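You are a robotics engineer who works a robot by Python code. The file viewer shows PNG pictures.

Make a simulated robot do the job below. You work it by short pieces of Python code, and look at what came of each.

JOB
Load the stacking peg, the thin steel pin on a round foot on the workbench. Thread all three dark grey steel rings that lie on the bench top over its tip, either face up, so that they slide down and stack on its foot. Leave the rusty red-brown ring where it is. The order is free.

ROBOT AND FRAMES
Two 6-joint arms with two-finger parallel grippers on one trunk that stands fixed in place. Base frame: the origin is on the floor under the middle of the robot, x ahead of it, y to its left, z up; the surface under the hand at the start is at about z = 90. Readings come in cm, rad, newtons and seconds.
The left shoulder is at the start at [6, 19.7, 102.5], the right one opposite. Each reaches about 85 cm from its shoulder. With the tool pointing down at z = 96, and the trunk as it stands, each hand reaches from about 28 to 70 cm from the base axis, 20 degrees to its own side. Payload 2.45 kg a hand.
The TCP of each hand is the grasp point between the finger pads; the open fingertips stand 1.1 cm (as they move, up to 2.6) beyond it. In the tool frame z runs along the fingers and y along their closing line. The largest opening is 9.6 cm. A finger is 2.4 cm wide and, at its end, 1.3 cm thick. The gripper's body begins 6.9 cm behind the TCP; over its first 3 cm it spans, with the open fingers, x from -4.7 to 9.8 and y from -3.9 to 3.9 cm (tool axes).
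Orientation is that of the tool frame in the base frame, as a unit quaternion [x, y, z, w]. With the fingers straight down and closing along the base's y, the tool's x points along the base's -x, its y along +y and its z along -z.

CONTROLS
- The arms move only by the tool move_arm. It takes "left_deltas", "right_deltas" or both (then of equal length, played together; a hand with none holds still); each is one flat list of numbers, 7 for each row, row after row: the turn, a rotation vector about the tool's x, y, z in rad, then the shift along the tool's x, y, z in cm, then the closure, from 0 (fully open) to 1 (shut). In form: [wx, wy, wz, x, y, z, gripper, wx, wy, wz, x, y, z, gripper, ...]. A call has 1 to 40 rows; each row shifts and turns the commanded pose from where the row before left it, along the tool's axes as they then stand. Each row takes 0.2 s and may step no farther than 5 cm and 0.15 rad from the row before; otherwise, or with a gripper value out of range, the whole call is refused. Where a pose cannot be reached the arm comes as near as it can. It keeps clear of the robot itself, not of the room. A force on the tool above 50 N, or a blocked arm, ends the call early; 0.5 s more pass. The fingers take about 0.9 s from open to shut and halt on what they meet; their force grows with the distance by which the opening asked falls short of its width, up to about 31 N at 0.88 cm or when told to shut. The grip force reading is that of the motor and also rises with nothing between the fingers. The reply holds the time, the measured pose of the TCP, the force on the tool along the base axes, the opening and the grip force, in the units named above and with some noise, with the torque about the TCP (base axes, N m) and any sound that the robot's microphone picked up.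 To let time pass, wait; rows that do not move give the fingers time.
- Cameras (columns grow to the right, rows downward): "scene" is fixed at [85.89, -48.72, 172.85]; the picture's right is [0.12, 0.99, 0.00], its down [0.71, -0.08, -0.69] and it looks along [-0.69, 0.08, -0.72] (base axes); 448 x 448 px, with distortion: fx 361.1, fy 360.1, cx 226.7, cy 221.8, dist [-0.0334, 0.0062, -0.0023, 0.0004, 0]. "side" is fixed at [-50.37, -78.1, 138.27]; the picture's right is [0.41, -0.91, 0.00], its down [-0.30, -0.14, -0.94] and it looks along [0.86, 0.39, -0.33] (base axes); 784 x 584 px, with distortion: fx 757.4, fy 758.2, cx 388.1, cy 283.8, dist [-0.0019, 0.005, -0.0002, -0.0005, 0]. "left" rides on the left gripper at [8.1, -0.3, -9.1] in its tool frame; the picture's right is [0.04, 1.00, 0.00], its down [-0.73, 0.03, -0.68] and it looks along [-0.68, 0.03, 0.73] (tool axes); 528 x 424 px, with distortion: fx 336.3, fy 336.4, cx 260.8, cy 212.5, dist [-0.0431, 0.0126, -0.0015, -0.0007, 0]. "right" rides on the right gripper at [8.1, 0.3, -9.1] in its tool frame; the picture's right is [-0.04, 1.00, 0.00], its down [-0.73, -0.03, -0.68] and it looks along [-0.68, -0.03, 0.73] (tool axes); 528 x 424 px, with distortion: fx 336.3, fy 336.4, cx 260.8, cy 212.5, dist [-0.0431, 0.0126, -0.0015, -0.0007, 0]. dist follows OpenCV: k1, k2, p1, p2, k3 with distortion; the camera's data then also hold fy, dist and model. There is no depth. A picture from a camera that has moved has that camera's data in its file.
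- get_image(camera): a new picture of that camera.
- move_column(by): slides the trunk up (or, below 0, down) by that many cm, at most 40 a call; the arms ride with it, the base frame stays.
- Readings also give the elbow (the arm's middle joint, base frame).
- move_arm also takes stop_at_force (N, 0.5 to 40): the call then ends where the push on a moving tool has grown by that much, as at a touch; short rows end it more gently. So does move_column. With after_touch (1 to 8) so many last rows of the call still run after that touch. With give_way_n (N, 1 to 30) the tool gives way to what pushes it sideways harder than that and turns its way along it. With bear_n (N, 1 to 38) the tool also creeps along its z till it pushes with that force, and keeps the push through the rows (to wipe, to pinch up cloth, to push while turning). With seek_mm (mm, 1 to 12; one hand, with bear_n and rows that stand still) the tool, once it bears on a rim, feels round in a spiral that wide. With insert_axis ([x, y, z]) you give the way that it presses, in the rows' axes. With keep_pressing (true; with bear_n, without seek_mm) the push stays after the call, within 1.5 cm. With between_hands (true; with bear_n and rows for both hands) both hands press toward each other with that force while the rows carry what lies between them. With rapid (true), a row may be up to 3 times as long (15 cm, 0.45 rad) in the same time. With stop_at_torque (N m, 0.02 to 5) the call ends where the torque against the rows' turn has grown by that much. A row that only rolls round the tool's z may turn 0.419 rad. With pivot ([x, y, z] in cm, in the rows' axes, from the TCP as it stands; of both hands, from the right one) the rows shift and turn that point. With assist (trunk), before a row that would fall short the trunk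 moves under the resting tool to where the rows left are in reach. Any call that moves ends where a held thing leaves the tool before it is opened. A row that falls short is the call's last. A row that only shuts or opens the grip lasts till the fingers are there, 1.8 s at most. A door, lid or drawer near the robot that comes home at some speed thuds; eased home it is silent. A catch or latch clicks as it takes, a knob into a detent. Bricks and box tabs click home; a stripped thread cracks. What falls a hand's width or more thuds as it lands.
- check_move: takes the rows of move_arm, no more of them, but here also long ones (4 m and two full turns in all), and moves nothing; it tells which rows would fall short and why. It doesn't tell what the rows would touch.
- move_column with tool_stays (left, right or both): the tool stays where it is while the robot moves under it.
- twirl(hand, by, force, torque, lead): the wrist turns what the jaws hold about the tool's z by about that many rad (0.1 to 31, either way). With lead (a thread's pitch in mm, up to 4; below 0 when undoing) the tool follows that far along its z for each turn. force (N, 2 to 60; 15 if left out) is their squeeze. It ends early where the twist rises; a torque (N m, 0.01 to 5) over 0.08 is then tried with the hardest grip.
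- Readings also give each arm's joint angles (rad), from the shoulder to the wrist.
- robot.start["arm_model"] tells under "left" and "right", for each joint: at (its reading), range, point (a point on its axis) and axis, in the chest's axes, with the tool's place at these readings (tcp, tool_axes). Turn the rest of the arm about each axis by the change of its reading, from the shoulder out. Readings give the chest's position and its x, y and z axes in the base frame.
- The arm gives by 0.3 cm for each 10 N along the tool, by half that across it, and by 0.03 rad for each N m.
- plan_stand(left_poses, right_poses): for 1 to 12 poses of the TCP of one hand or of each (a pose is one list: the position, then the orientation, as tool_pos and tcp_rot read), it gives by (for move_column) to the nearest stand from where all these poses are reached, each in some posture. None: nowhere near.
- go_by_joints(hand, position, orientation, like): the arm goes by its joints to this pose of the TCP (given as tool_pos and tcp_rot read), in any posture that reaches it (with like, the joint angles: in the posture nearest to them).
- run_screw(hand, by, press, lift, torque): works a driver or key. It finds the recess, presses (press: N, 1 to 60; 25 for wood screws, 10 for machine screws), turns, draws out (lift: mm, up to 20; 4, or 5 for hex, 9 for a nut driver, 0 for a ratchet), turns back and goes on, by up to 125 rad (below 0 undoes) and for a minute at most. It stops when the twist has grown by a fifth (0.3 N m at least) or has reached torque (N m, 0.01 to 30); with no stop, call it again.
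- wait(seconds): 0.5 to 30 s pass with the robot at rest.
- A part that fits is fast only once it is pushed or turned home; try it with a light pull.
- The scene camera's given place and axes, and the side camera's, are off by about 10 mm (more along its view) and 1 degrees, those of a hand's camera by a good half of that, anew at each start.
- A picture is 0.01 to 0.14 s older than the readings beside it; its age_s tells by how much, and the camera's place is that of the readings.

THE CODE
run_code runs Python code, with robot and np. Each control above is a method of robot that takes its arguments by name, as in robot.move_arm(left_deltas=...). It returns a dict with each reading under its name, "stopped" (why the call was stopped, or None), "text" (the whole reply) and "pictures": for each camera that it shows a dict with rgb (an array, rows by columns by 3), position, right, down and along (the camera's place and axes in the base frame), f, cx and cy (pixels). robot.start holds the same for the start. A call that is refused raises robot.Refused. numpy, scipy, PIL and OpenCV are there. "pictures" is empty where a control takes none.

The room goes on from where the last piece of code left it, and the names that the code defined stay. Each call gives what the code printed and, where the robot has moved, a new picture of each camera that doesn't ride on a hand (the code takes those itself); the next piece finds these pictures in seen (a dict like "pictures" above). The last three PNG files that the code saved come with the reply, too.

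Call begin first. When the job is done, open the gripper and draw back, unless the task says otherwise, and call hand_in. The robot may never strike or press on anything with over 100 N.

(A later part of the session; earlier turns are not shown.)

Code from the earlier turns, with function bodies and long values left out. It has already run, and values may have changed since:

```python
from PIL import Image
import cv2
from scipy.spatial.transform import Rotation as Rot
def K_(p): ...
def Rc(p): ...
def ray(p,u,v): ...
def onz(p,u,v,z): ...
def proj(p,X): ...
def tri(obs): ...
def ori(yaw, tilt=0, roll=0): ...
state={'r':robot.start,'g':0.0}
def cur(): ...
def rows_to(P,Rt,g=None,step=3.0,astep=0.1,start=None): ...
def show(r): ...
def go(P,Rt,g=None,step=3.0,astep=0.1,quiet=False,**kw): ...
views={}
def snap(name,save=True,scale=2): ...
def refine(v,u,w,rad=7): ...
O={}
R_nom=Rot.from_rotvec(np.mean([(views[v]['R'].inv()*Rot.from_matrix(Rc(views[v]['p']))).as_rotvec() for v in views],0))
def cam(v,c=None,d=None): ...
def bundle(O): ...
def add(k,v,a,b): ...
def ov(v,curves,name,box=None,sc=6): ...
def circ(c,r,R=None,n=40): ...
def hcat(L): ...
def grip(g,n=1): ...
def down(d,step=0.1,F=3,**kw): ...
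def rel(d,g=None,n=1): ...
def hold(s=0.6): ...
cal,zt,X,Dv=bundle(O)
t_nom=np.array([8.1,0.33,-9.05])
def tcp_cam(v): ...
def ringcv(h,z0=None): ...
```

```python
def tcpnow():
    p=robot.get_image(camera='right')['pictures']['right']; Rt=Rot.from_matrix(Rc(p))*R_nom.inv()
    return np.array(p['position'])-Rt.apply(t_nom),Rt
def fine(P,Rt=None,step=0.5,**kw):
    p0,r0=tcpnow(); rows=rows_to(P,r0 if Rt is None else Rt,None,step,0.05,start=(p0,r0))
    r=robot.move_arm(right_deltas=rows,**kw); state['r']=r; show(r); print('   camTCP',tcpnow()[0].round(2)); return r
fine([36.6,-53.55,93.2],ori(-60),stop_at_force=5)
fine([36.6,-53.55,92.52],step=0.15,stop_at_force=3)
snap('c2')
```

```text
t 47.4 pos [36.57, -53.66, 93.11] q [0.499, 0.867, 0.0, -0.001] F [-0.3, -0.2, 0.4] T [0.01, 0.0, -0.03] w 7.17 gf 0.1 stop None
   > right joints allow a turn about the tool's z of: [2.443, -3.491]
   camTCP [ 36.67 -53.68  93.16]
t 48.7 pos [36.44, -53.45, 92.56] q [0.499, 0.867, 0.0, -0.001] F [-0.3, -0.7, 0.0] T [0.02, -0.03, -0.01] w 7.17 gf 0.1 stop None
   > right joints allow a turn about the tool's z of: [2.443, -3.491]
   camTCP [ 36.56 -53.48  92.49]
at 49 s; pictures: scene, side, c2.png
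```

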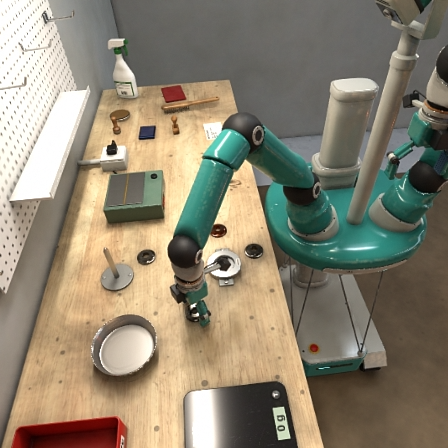

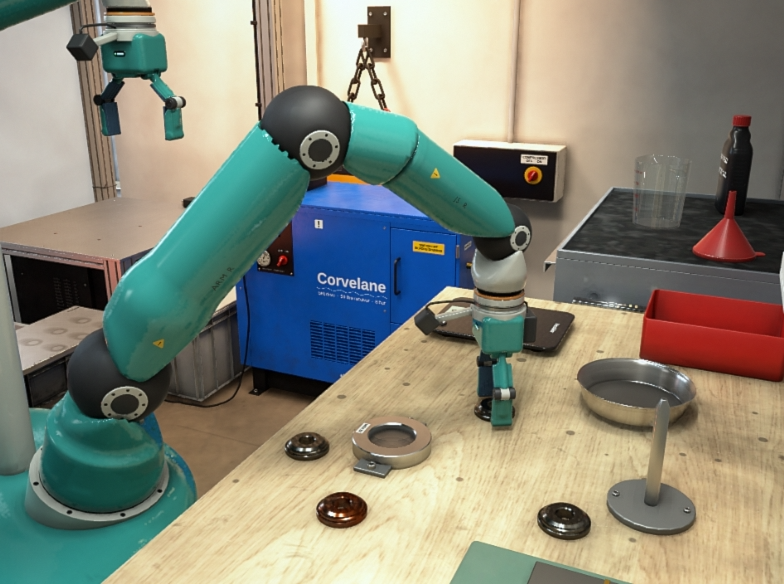

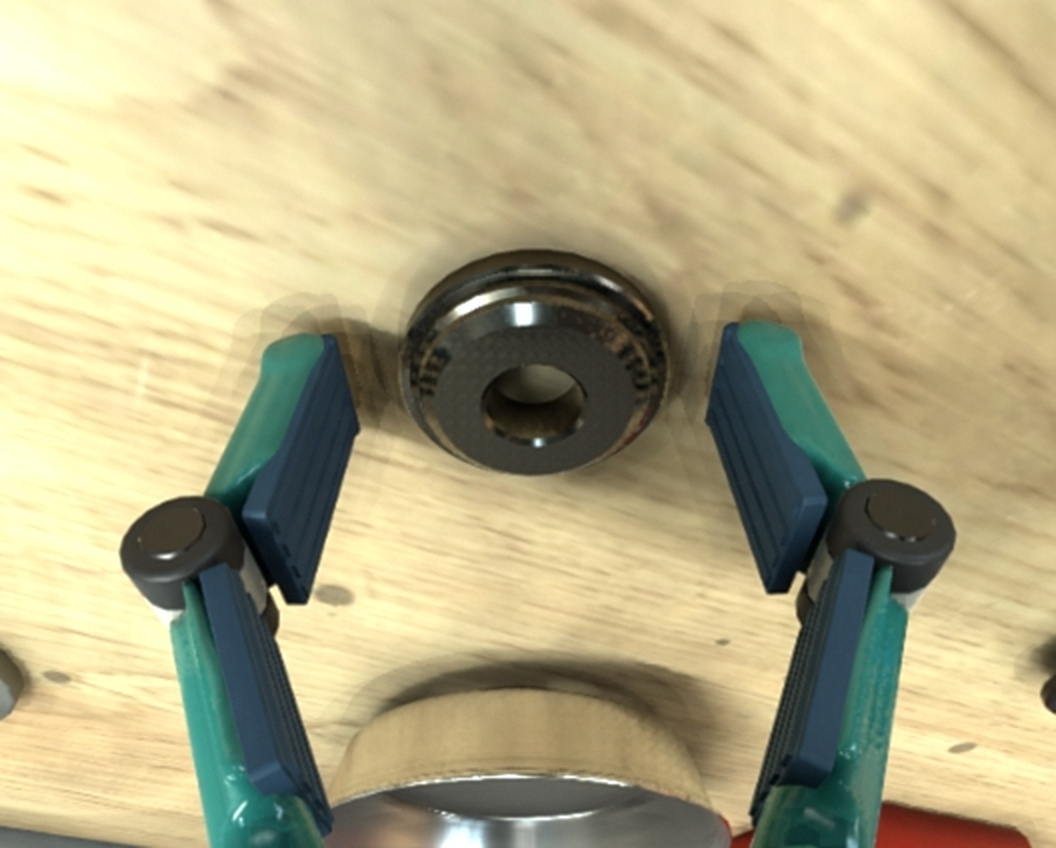

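```python
def close_ring():
    rows=[]
    for g in (0.35,0.41,0.46,0.52,0.6,0.6): rows+=[0,0,0,0,0,0,g]
    state['g']=0.6; r=robot.move_arm(right_deltas=rows); state['r']=r; show(r)
close_ring(); hold(); snap('c3')
rel([0,0,2],n=4); hold(1.0); snap('c4')
```

```text
t 51.6 pos [36.42, -53.44, 92.57] q [0.499, 0.867, 0.0, -0.001] F [-0.9, -0.1, 2.2] T [0.0, -0.02, -0.04] w 5.27 gf 30.4 stop None
   > right joints allow a turn about the tool's z of: [2.443, -3.491]
t 52.2 pos [36.42, -53.44, 92.57] q [0.499, 0.867, 0.0, -0.001] F [-0.9, -0.2, 1.5] T [-0.01, -0.03, 0.01] w 5.27 gf 29.9 stop None
t 54.0 pos [36.45, -53.57, 94.66] q [0.499, 0.867, 0.0, -0.001] F [-0.1, 0.2, -1.3] T [0.04, 0.0, -0.06] w 5.27 gf 30.1 stop None
   > right joints allow a turn about the tool's z of: [2.443, -3.316]
t 55.0 pos [36.45, -53.56, 94.63] q [0.499, 0.867, 0.0, -0.001] F [-0.1, -0.8, -2.0] T [0.01, 0.01, 0.02] w 5.27 gf 29.8 stop None
at 55 s; pictures: scene, side, c3.png, c4.png
```

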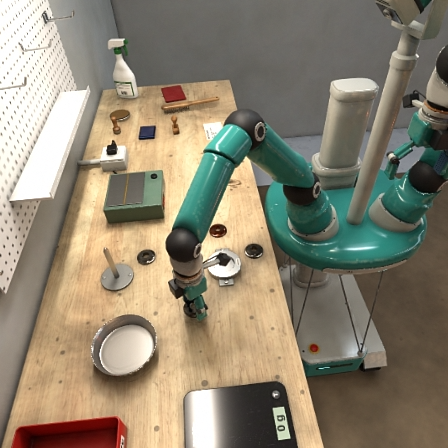

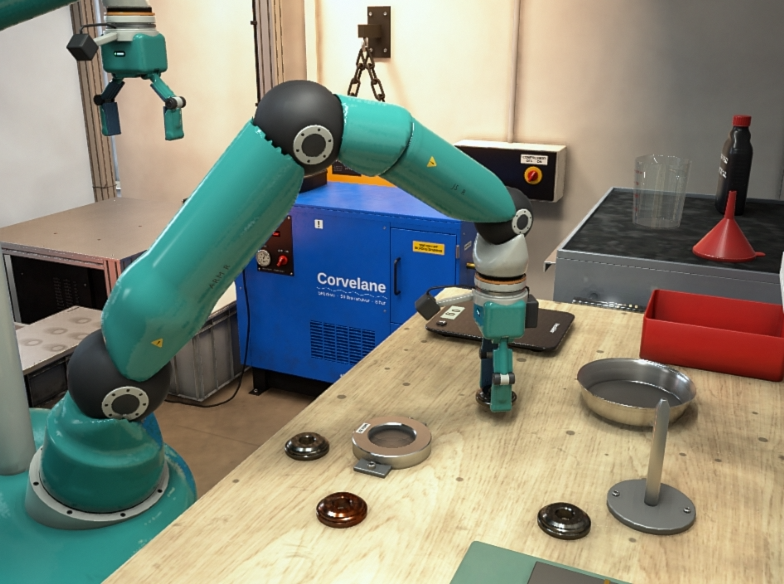

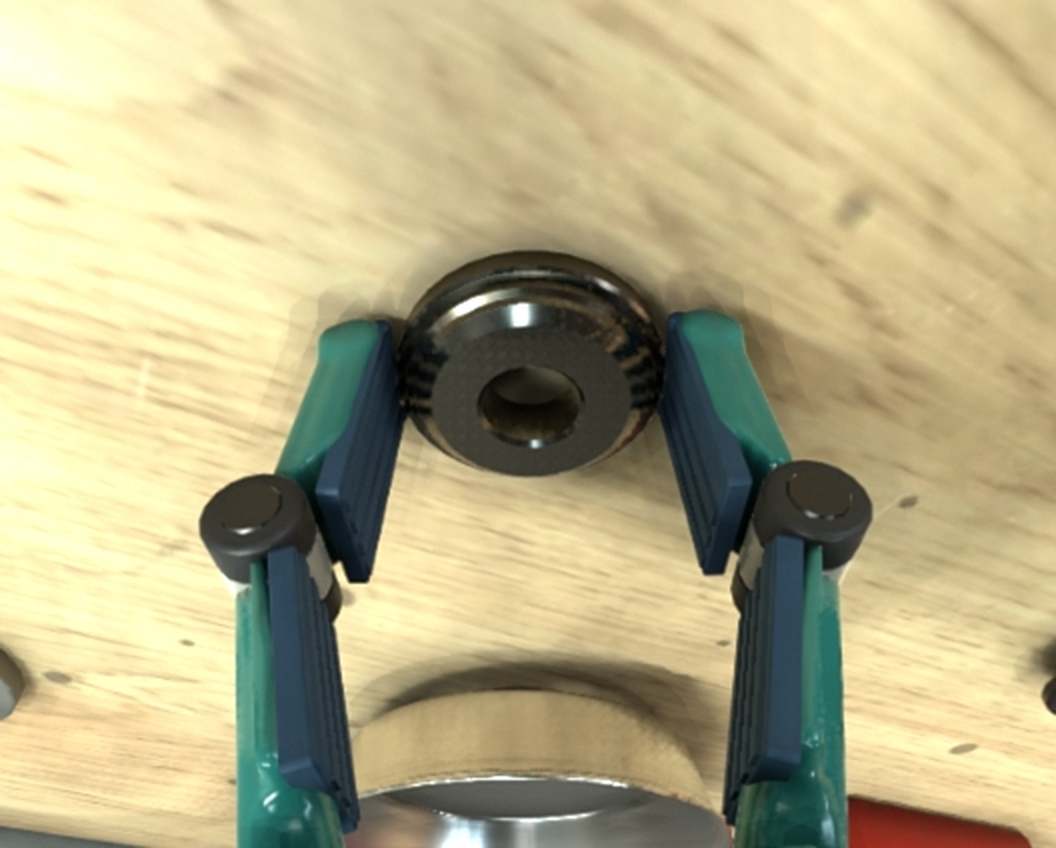

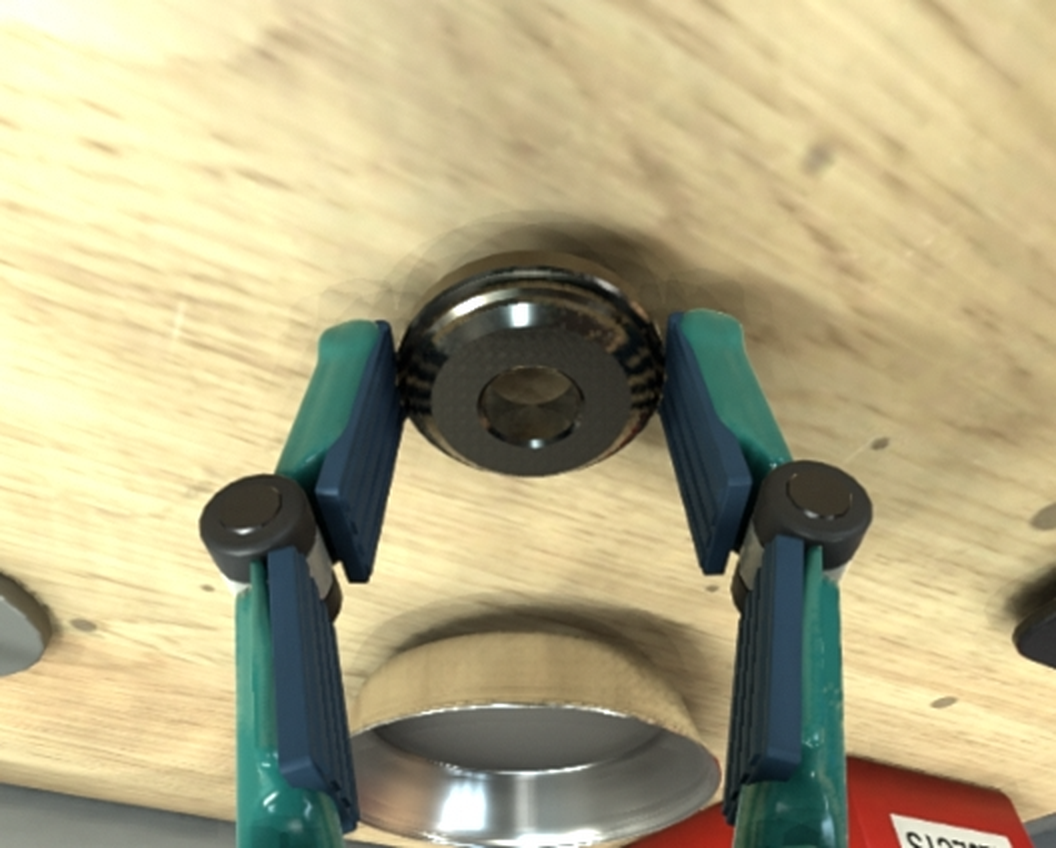

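```python
def intool(v,u,w,ztool):
    c=cam(v); P,Rt=tcp_cam(v); o=Rt.inv().apply(c['position']-P); d=Rt.inv().apply(ray(c,u,w)); return o+d*(ztool-o[2])/d[2]
P,Rt=tcp_cam('c3'); h=onz(cam('c3'),531/2-.25,406/2-.25,zt+1.32); hT=Rt.inv().apply(h-P); print(P,h,hT)
go([34,-55,103],ori(-60),step=2)
r=robot.move_column(by=8); state['r']=r; show(r); print(r['chest position'],r['trunk travel left (down, up)'],r['left_tool_pos'])
for tl in (0,-3):
    a=rows_to([23,-74.7,108],ori(-60,tl)); b=rows_to([23,-74.7,99],ori(-60,tl),start=(np.array([23,-74.7,108]),ori(-60,tl)))
    print(robot.check_move(right_deltas=a+b)['text'])
```

```text
[ 36.54054668 -53.4753155   92.49700147] [ 36.59808857 -53.52856727  91.61933542] [-0.0763279   0.02340375  0.8775368 ]
t 56.9 pos [33.91, -54.81, 103.0] q [0.499, 0.867, 0.0, -0.001] F [-0.7, -0.5, -2.0] T [0.02, 0.03, -0.01] w 5.27 gf 30.1 stop None
   > right joints allow a turn about the tool's z of: [2.618, -3.316]
t 58.2 pos [34.02, -54.96, 108.65] q [0.499, 0.867, -0.003, 0.002] F [0.3, -0.4, 0.5] T [0.01, 0.01, -0.01] w 3.85 gf 0.0 stop the held thing left the tool; the commanded pose is now the measured one
   > stopped: the held thing left the tool; the commanded pose is now the measured one
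[0.12, -0.02, 107.22] [-54.9, 4.1] [30.35, -4.63, 130.9]
every row is in reach
every row is in reach
at 58 s; pictures: scene, side
```

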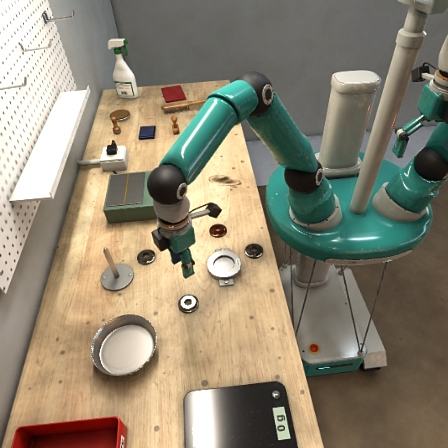

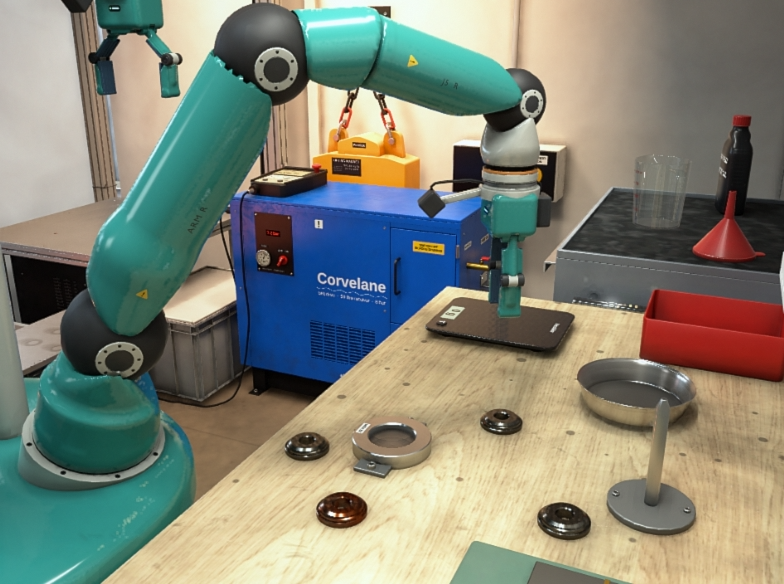

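```python
print(state['r']['text'])
r=hold(1.0); print(r['chest position'],r['trunk travel left (down, up)'],r['left_tool_pos'])
def crop(v,box,sc=6,gam=0.6):
    im=views[v]['p']['rgb'][box[1]:box[3],box[0]:box[2]]
    im=(255*(im/255.)**gam).astype(np.uint8)
    return cv2.resize(im,None,fx=sc,fy=sc,interpolation=cv2.INTER_CUBIC)
Image.fromarray(np.vstack([crop('c3',(150,115,385,245),5),crop('c4',(150,115,385,245),5)])).save('o.png')
Image.fromarray(crop('t1',(385,125,528,255),8)).save('o2.png')
grip(0.25)
snap('c5')
```

```text
time: 58.2
left_tool_pos: [30.35, -4.63, 130.9]
left_tcp_rot: [0.0, 1.0, 0.001, -0.001]
left_wrist_force: [0.7, -0.5, 0.3]
left_wrist_torque: [0.0, 0.05, 0.02]
left_grip_width: 9.61
left_grip_force: 0.1
left_joint angles: [-1.014, 0.436, 0.0, 1.047, -0.195, 1.951, 0.967]
left_elbow: [15.13, 15.98, 139.6]
right_tool_pos: [34.02, -54.96, 108.65]
right_tcp_rot: [0.499, 0.867, -0.003, 0.002]
right_wrist_force: [0.3, -0.4, 0.5]
right_wrist_torque: [0.01, 0.01, -0.01]
right_grip_width: 3.85
right_grip_force: 0.0
right_joint angles: [0.728, 0.152, 0.0, 1.487, -0.274, 1.271, 0.368]
right_elbow: [12.25, -35.85, 135.94]
trunk travel left (down, up): [-54.9, 4.1]
chest position: [0.12, -0.02, 107.22]
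chest axes: [[1.0, 0.0, -0.0015], [0.0, 1.0, 0.0007], [0.0015, -0.0007, 1.0]]
stopped: the held thing left the tool; the commanded pose is now the measured one
t 59.2 pos [33.99, -54.86, 108.53] q [0.499, 0.867, -0.003, 0.002] F [0.0, 0.5, 0.1] T [0.0, 0.03, -0.04] w 3.84 gf 0.2 stop None
[0.1, -0.05, 107.25] [-54.9, 4.1] [30.03, -4.6, 131.0]
t 60.0 pos [34.03, -54.86, 108.56] q [0.499, 0.867, -0.003, 0.002] F [0.2, -0.2, 0.7] T [0.0, 0.0, 0.02] w 7.16 gf 0.0 stop None
   > right joints allow a turn about the tool's z of: [2.618, -3.316]
at 61 s; pictures: scene, side, o.png, o2.png, c5.png
```

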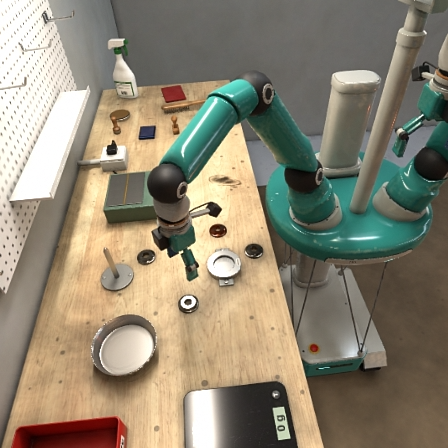

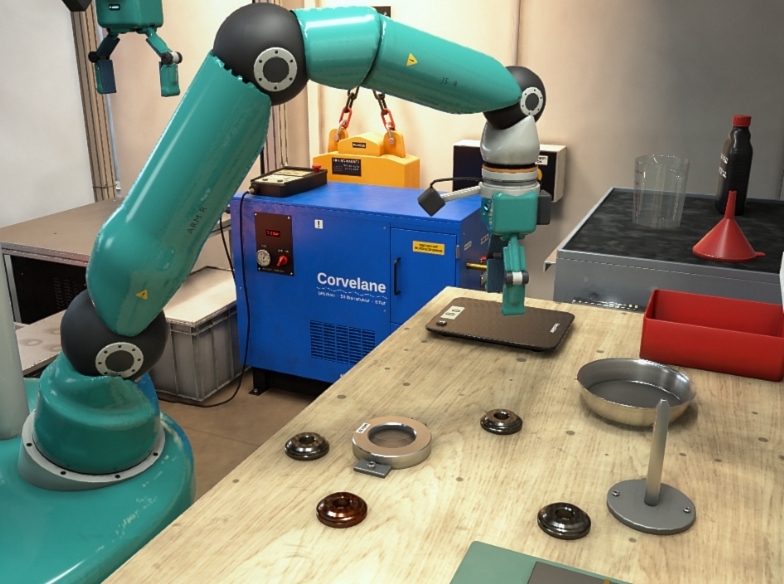

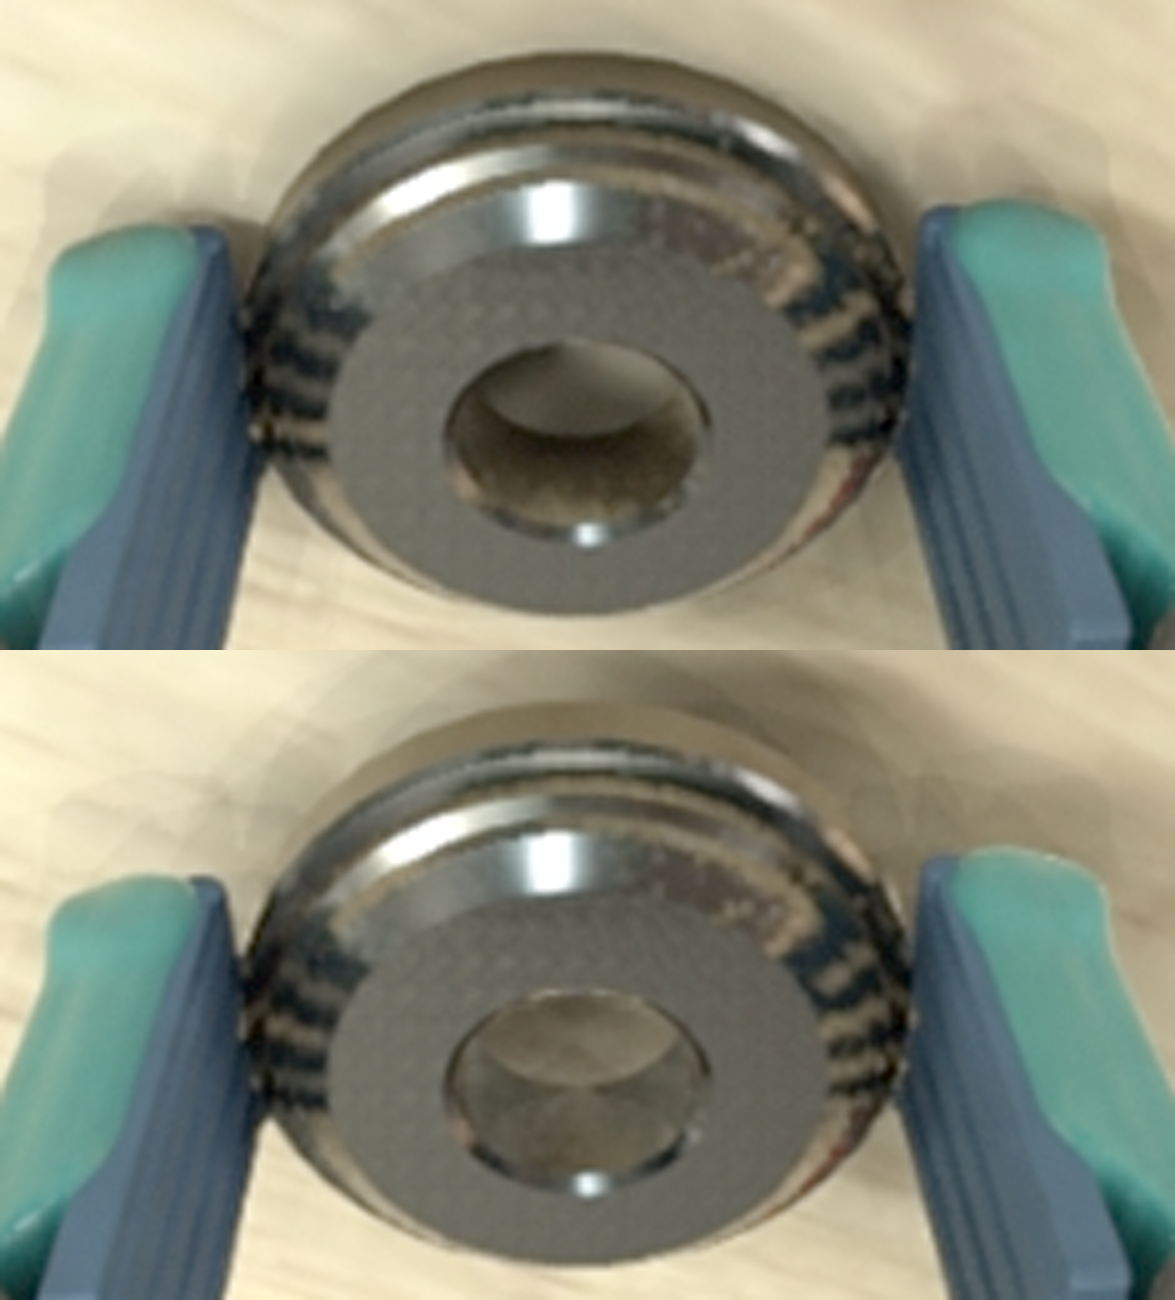

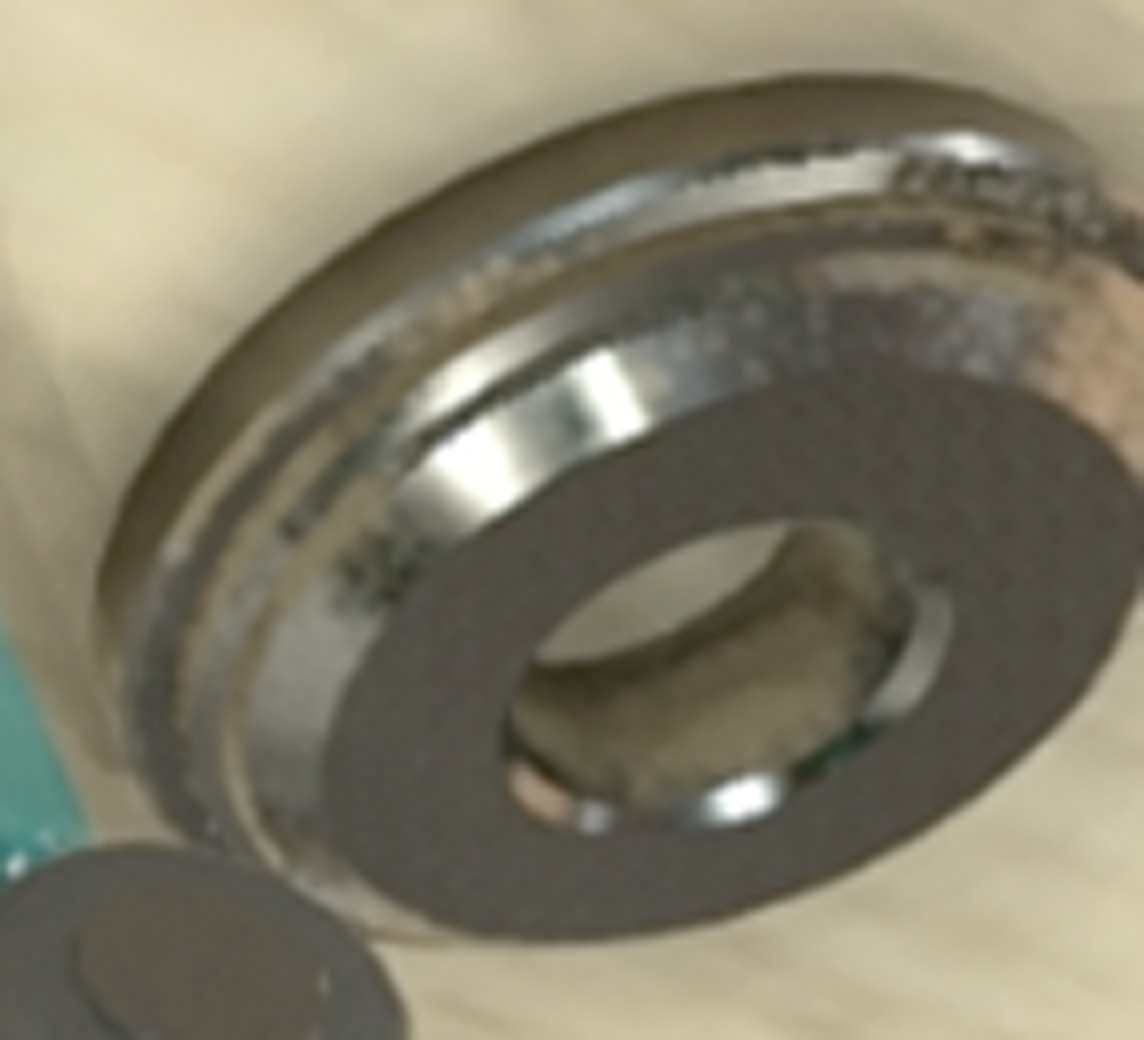

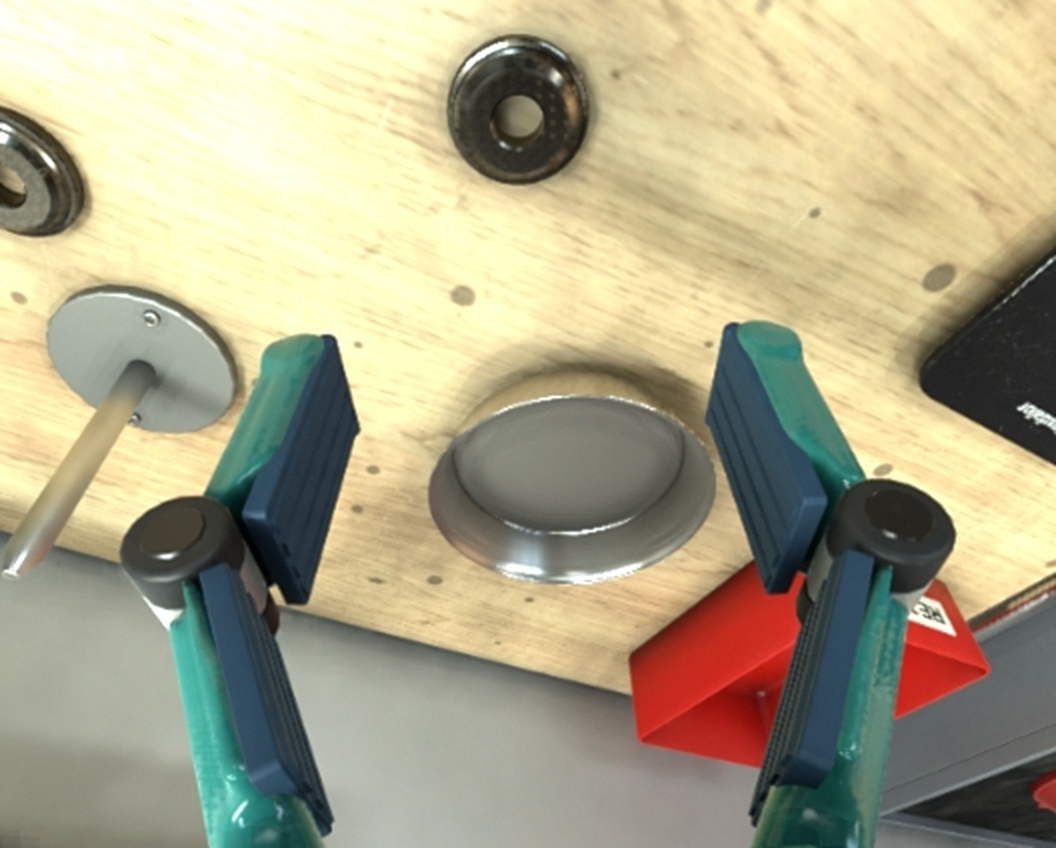

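```python
h=onz(cam('c5'),519/2-.25,122/2-.25,zt+1.32); print(h)
for k,(a,b) in dict(k3=(462,295),k4=(358,344),k10=(708,344),k12=(939,277)).items(): print(k,(onz(cam('c5'),a/2-.25,b/2-.25,zt)-X[k]).round(2))
print('tip',proj(cam('c5'),X['tip'])*2)
r=robot.move_column(by=3); state['r']=r; show(r); print(r['chest position'],r['trunk travel left (down, up)'],r['left_tool_pos'])
hold(1.0)
go([h[0],h[1],101],ori(-60))
go([h[0],h[1],96],ori(-60),step=1.5)
snap('c6'); print(tcp_cam('c6')[0])
ov('c6',ringcv(h),'o.png');
```

```text
[ 34.14395735 -55.15792454  91.61933542]
k3 [0.11 0.06 0.  ]
k4 [ 0.15  0.06 -0.  ]
k10 [0.14 0.06 0.  ]
k12 [0.13 0.12 0.  ]
tip [[  6.93890212 573.10773903]]
t 61.5 pos [34.0, -54.88, 111.62] q [0.499, 0.867, -0.003, 0.002] F [-0.3, 0.6, 0.4] T [0.02, 0.0, 0.0] w 7.16 gf 0.1 stop None
[0.04, -0.04, 110.11] [-57.9, 1.1] [30.01, -4.69, 133.87]
t 62.5 pos [33.98, -54.87, 111.66] q [0.499, 0.867, -0.003, 0.002] F [-0.2, -0.8, 0.2] T [-0.01, -0.02, 0.0] w 7.16 gf 0.0 stop None
t 63.9 pos [34.16, -55.1, 100.89] q [0.5, 0.866, 0.002, 0.0] F [0.7, -0.3, -0.5] T [0.02, 0.01, -0.02] w 7.16 gf 0.0 stop None
   > right joints allow a turn about the tool's z of: [2.618, -3.316]
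t 65.0 pos [34.14, -55.14, 95.96] q [0.5, 0.866, 0.003, -0.001] F [-0.8, 1.4, -0.7] T [0.0, 0.0, 0.04] w 7.16 gf 0.0 stop None
   > right joints allow a turn about the tool's z of: [2.618, -3.316]
[ 34.2396647 -55.1667359  95.8667275]
at 65 s; pictures: scene, side, c6.png, o.png
```

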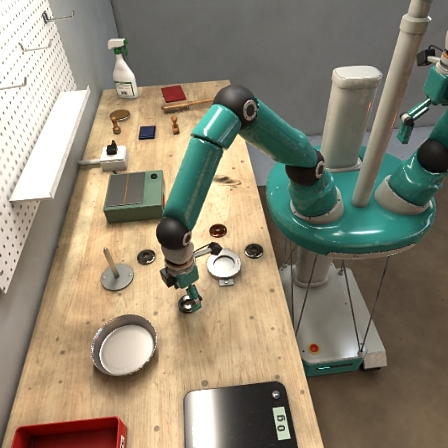

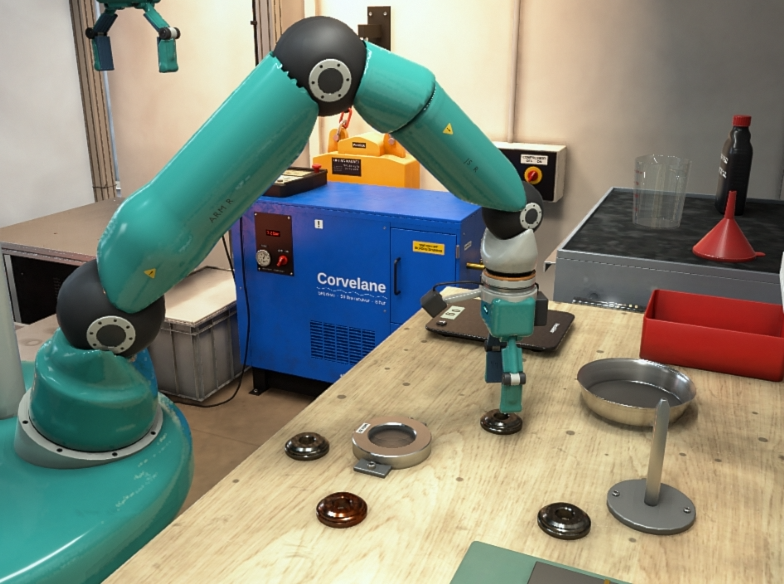

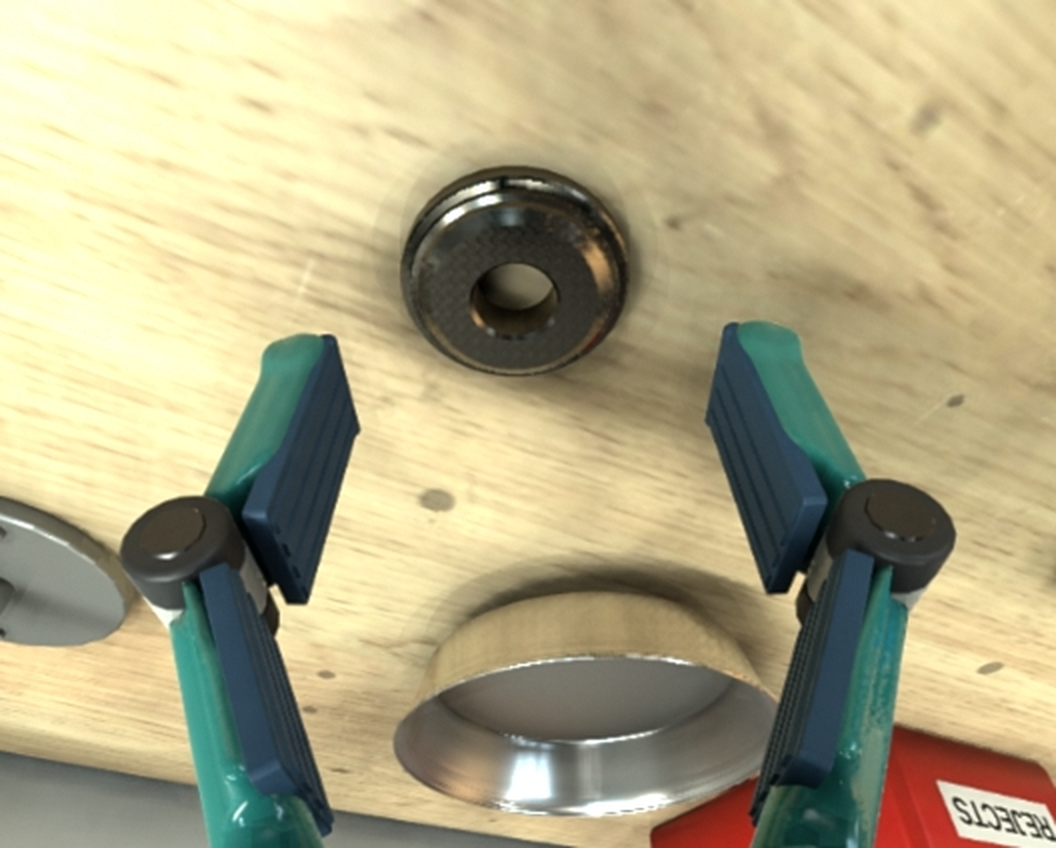

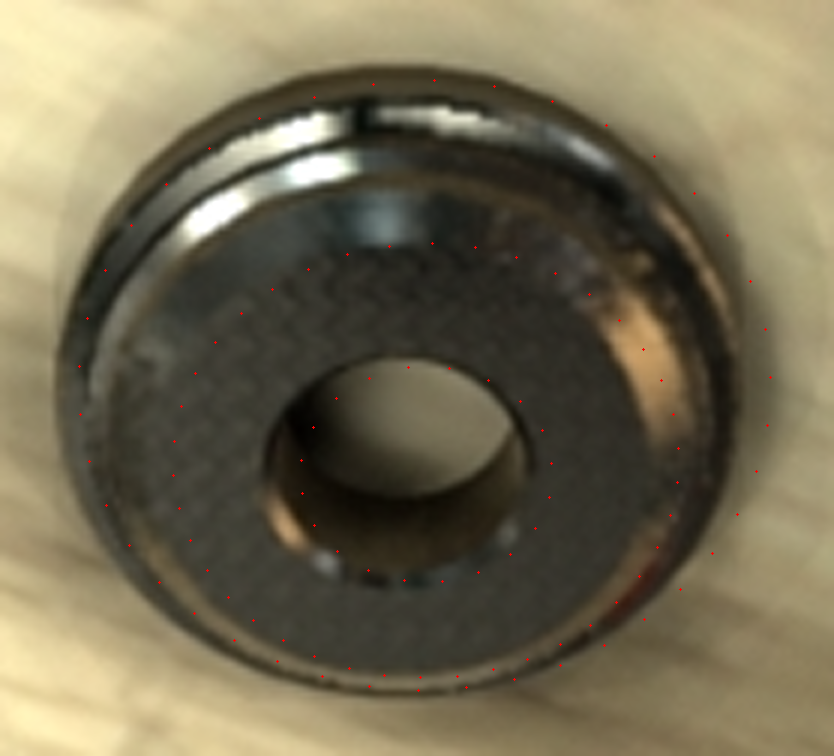

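```python
h=onz(cam('c6'),514/2-.25,300/2-.25,zt+1.32); print(h)
fine([h[0],h[1],93.0],ori(-60),stop_at_force=5)
fine([h[0],h[1],92.33],step=0.15,stop_at_force=3)
close_ring(); hold(); snap('c7',False)
rel([0,0,1.0],n=5); hold(0.6); snap('c8',False)
hold(8); snap('c9',False)
Image.fromarray(np.vstack([crop(v,(150,115,385,245),4) for v in('c7','c8','c9')])).save('o.png')
def shift(a,b,box=(215,135,315,232)):
    A=views[a]['p']['rgb'].mean(2).astype(np.float32);B=views[b]['p']['rgb'].mean(2).astype(np.float32)
    A=A[box[1]:box[3],box[0]:box[2]];B=B[box[1]:box[3],box[0]:box[2]]
    w=np.eye(2,3,dtype=np.float32); 
    try: cc,w=cv2.findTransformECC(A,B,w,cv2.MOTION_TRANSLATION); return round(cc,3),w[:,2].round(2)
    except Exception as e: return 'fail'
print(shift('c7','c8'),shift('c8','c9'),shift('c3','c4'),shift('c4','c8'))
```

```text
[ 33.90774552 -55.17621148  91.61933542]
t 67.0 pos [33.7, -55.06, 93.27] q [0.504, 0.864, -0.001, 0.0] F [0.6, 0.2, -0.5] T [-0.01, -0.01, 0.05] w 7.16 gf 0.1 stop None
   > right joints allow a turn about the tool's z of: [2.443, -3.316]
   camTCP [ 33.91 -55.14  93.29]
t 68.7 pos [33.82, -55.16, 92.04] q [0.504, 0.864, -0.001, -0.001] F [-0.1, 0.6, -0.6] T [-0.03, 0.01, -0.02] w 7.16 gf 0.0 stop None
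   > right joints allow a turn about the tool's z of: [2.443, -3.316]
   camTCP [ 33.82 -55.05  92.1 ]
t 70.9 pos [33.81, -55.24, 92.37] q [0.504, 0.864, 0.0, 0.0] F [-1.0, 0.2, 5.7] T [0.03, -0.01, 0.0] w 5.28 gf 30.6 stop None
   > right joints allow a turn about the tool's z of: [2.443, -3.316]
t 71.5 pos [33.81, -55.24, 92.37] q [0.504, 0.864, 0.0, 0.0] F [-0.5, 0.4, 6.4] T [0.06, 0.0, 0.01] w 5.28 gf 29.9 stop None
t 73.5 pos [33.72, -55.29, 93.12] q [0.504, 0.864, 0.0, 0.0] F [0.0, 0.4, -0.8] T [-0.03, 0.0, 0.01] w 5.28 gf 30.6 stop None
   > right joints allow a turn about the tool's z of: [2.443, -3.316]
t 74.1 pos [33.77, -55.31, 93.11] q [0.504, 0.864, 0.0, 0.0] F [0.9, 0.0, -1.5] T [0.01, -0.01, 0.0] w 5.28 gf 30.6 stop None
t 82.6 pos [33.77, -55.31, 93.1] q [0.504, 0.864, 0.0, 0.0] F [0.3, -0.8, -1.4] T [-0.03, 0.04, 0.0] w 5.28 gf 30.8 stop None
(0.918, array([ 0.09, -0.1 ], dtype=float32)) (1.0, array([-0.02,  0.  ], dtype=float32)) (0.946, array([-0.07, -0.03], dtype=float32)) (0.839, array([0.79, 1.19], dtype=float32))
at 83 s; pictures: scene, side, o.png
```

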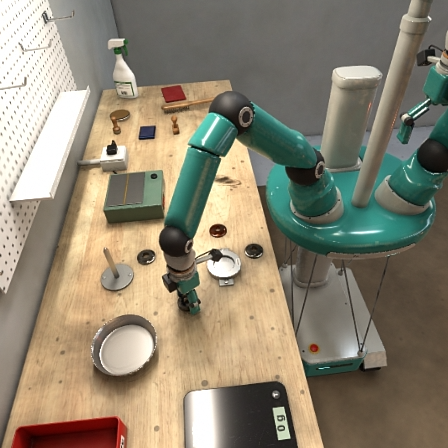

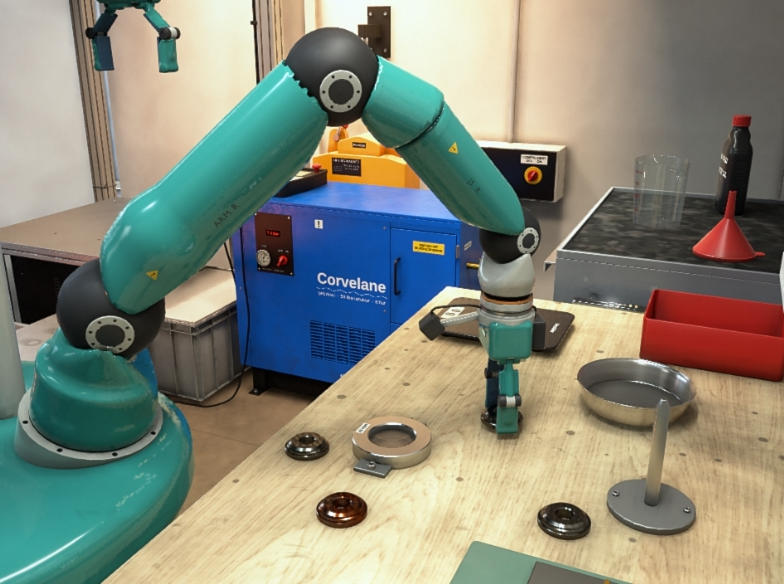

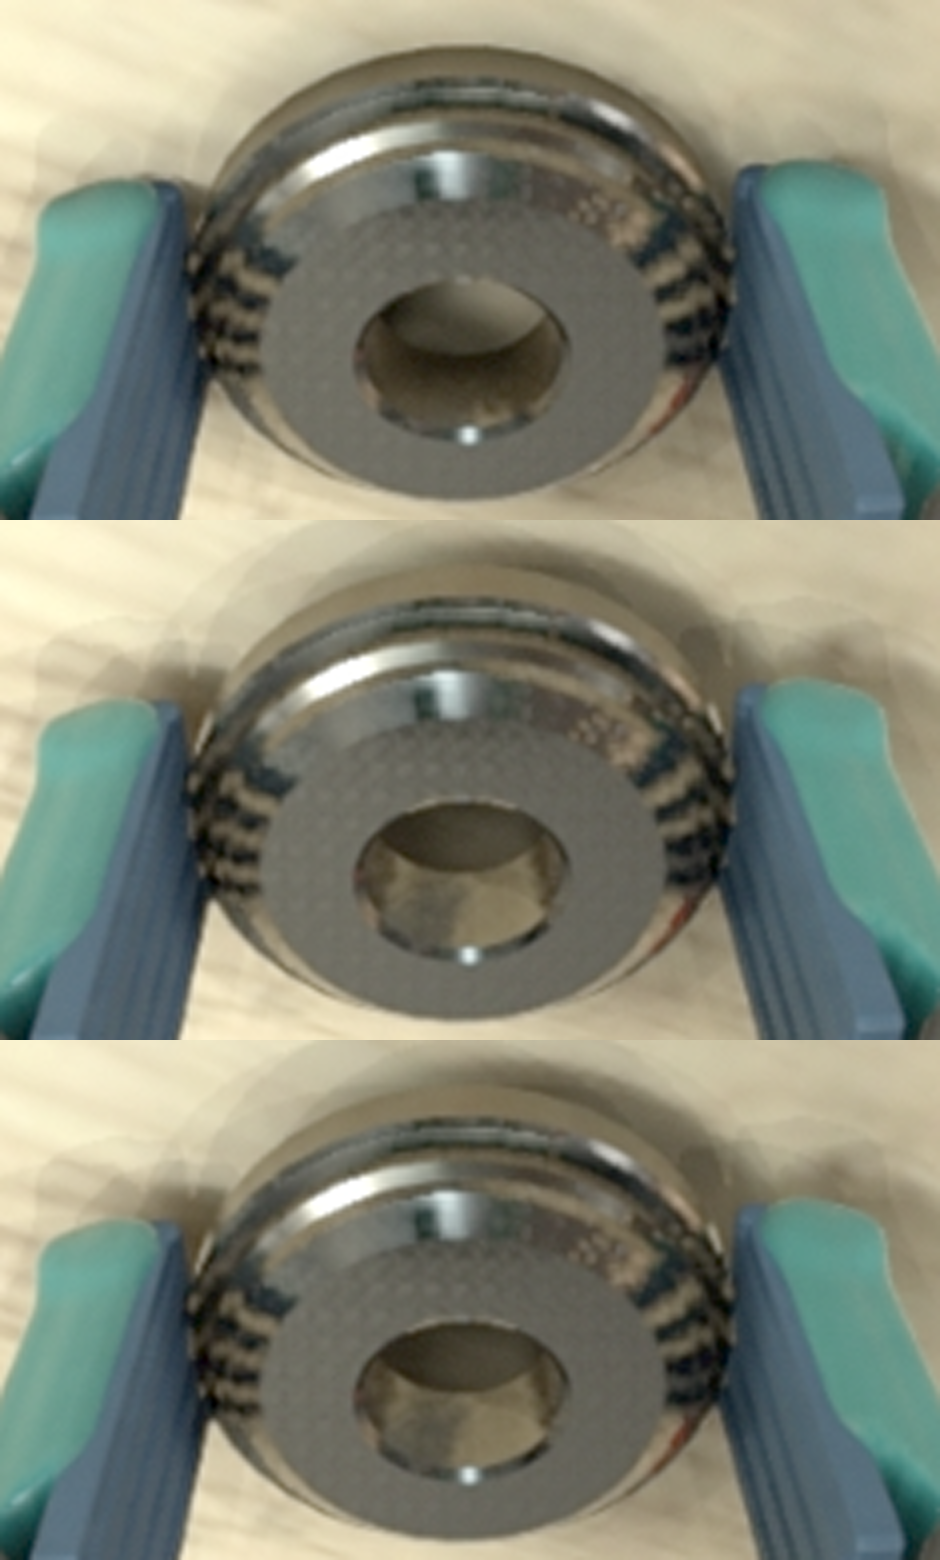

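```python
rel([0,0,1.2]); snap('x',False); print(shift('c9','x'))
rel([0,0,-1.2]); snap('x',False); print(shift('c9','x'))
rel([0,0,1.5]); snap('x',False); print(shift('c9','x'))
rel([-3,-3,0],n=3); snap('x',False); print(shift('c9','x'))
Image.fromarray(np.vstack([crop(v,(150,115,385,245),4) for v in('c9','x')])).save('o.png')
```

```text
t 83.7 pos [33.74, -55.16, 94.33] q [0.504, 0.864, 0.0, 0.0] F [-0.8, 0.5, -0.7] T [0.0, -0.02, 0.0] w 5.28 gf 30.1 stop None
   > right joints allow a turn about the tool's z of: [2.443, -3.316]
(0.965, array([ 0.01, -0.08], dtype=float32))
t 84.8 pos [33.68, -55.19, 93.09] q [0.504, 0.864, 0.0, 0.0] F [-0.6, -0.5, -0.8] T [-0.03, 0.05, 0.01] w 5.28 gf 30.6 stop None
   > right joints allow a turn about the tool's z of: [2.443, -3.316]
(0.993, array([-0.06, -0.  ], dtype=float32))
t 85.9 pos [33.88, -55.13, 94.83] q [0.504, 0.864, 0.0, 0.0] F [-0.6, -0.5, -2.0] T [0.0, 0.02, -0.02] w 5.28 gf 30.8 stop None
   > right joints allow a turn about the tool's z of: [2.443, -3.316]
(0.913, array([-0.04, -0.09], dtype=float32))
t 87.4 pos [30.78, -58.08, 94.64] q [0.504, 0.864, 0.0, 0.0] F [0.0, 0.3, -1.4] T [-0.02, -0.01, -0.03] w 5.28 gf 29.9 stop None
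   > right joints allow a turn about the tool's z of: [2.618, -3.316]
(0.83, array([ 0.37, -0.3 ], dtype=float32))
at 88 s; pictures: scene, side, o.png
```

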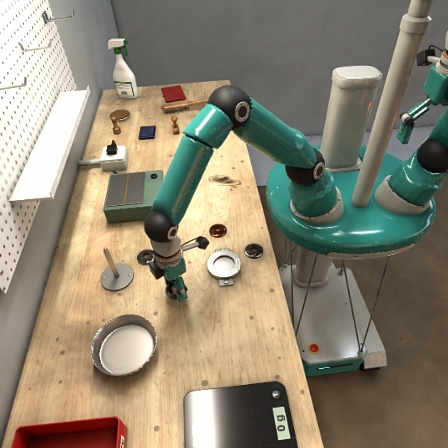

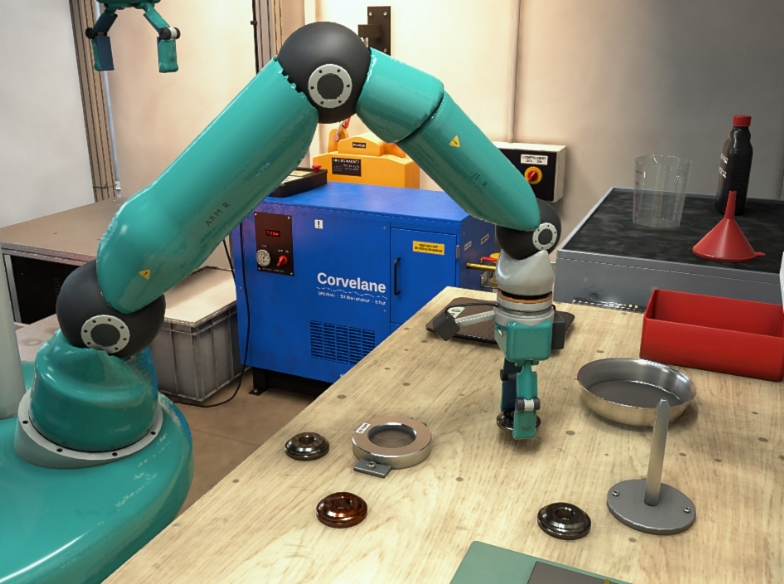

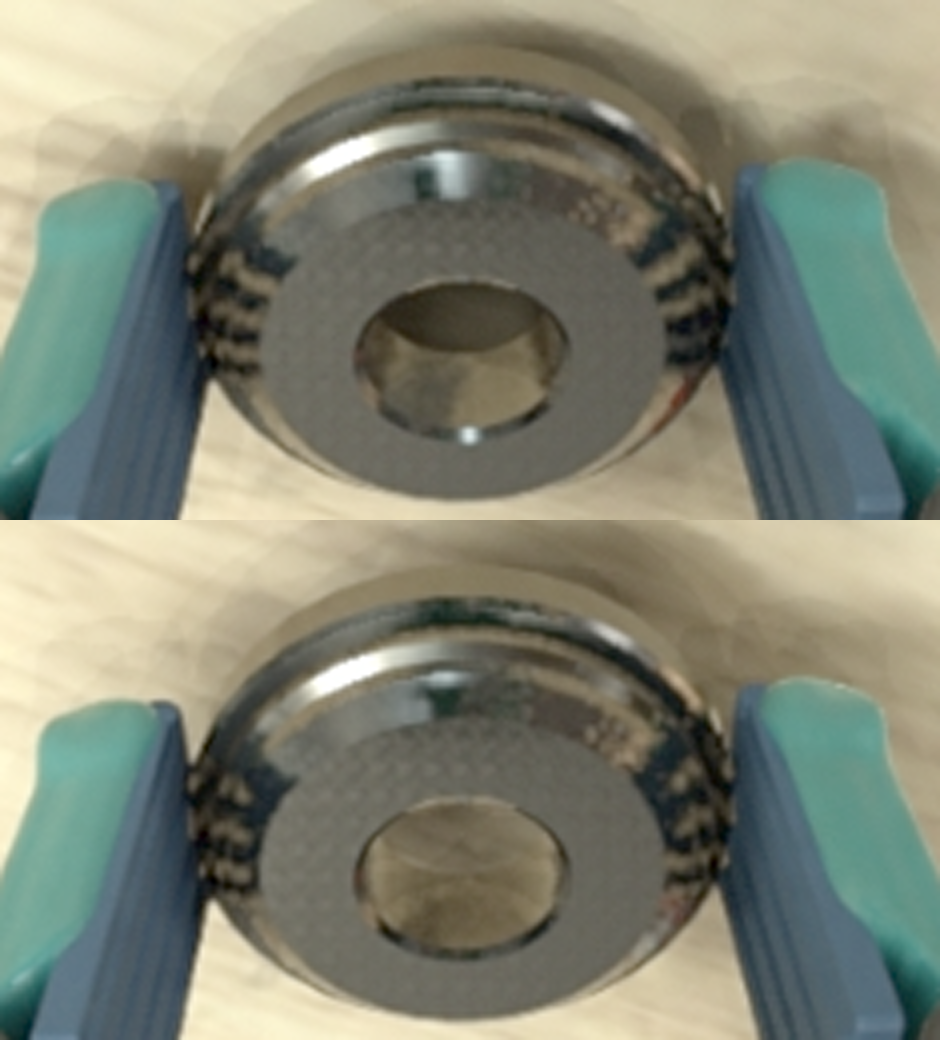

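```python
P,Rt=tcp_cam('c7'); h=onz(cam('c7'),150+463/4-.4,115+360/4-.4,zt+1.32); hT=Rt.inv().apply(h-P); print(P,hT)
fine([26.5,-65,95],ori(-60),step=0.7)
fine([26.5,-65,101],ori(-60),step=0.6)
snap('x',False); print(shift('c9','x'))
fine([26.5,-65,106.6],ori(-60),step=0.6)
fine([24.8,-71.6,106.6],ori(-60),step=0.6)
snap('p1'); print(shift('c9','p1')); print(state['r']['chest position'],state['r']['right_joint angles'])
T=X['tip']; print(proj(cam('p1'),T)*2+.5)
```

```text
[ 33.75300146 -55.17521766  92.36938683] [-0.05691936  0.02569377  0.7502191 ]
t 90.7 pos [26.45, -65.14, 95.08] q [0.501, 0.865, -0.001, 0.001] F [0.3, 0.1, -0.7] T [0.0, 0.02, 0.0] w 5.28 gf 30.2 stop None
   > right joints allow a turn about the tool's z of: [2.967, -2.967]
   camTCP [ 26.49 -65.14  94.98]
t 93.4 pos [26.57, -65.16, 100.95] q [0.501, 0.865, -0.001, 0.001] F [0.4, -0.8, -1.2] T [-0.03, -0.05, 0.0] w 5.28 gf 30.5 stop None
   > right joints allow a turn about the tool's z of: [2.967, -2.967]
   camTCP [ 26.43 -65.08 101.02]
(0.398, array([-1.12,  0.48], dtype=float32))
t 96.1 pos [26.72, -64.79, 106.5] q [0.496, 0.868, 0.002, -0.002] F [-0.4, -0.2, -2.2] T [0.01, 0.0, -0.01] w 5.28 gf 30.2 stop None
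   > right joints allow a turn about the tool's z of: [2.967, -2.967]
   camTCP [ 26.87 -64.94 106.62]
t 98.9 pos [24.64, -71.6, 106.54] q [0.501, 0.866, 0.0, -0.002] F [-0.2, -0.9, -1.9] T [0.04, -0.03, -0.01] w 5.28 gf 30.0 stop None
   > right joints allow a turn about the tool's z of: [2.967, -2.793]
   camTCP [ 24.68 -71.52 106.6 ]
(0.425, array([0.26, 0.28], dtype=float32))
[-0.01, 0.07, 110.25] [1.157, 0.468, 0.0, 0.981, -0.143, 1.372, -0.103]
[[403.94144325 399.59722642]]
at 99 s; pictures: scene, side, p1.png
```

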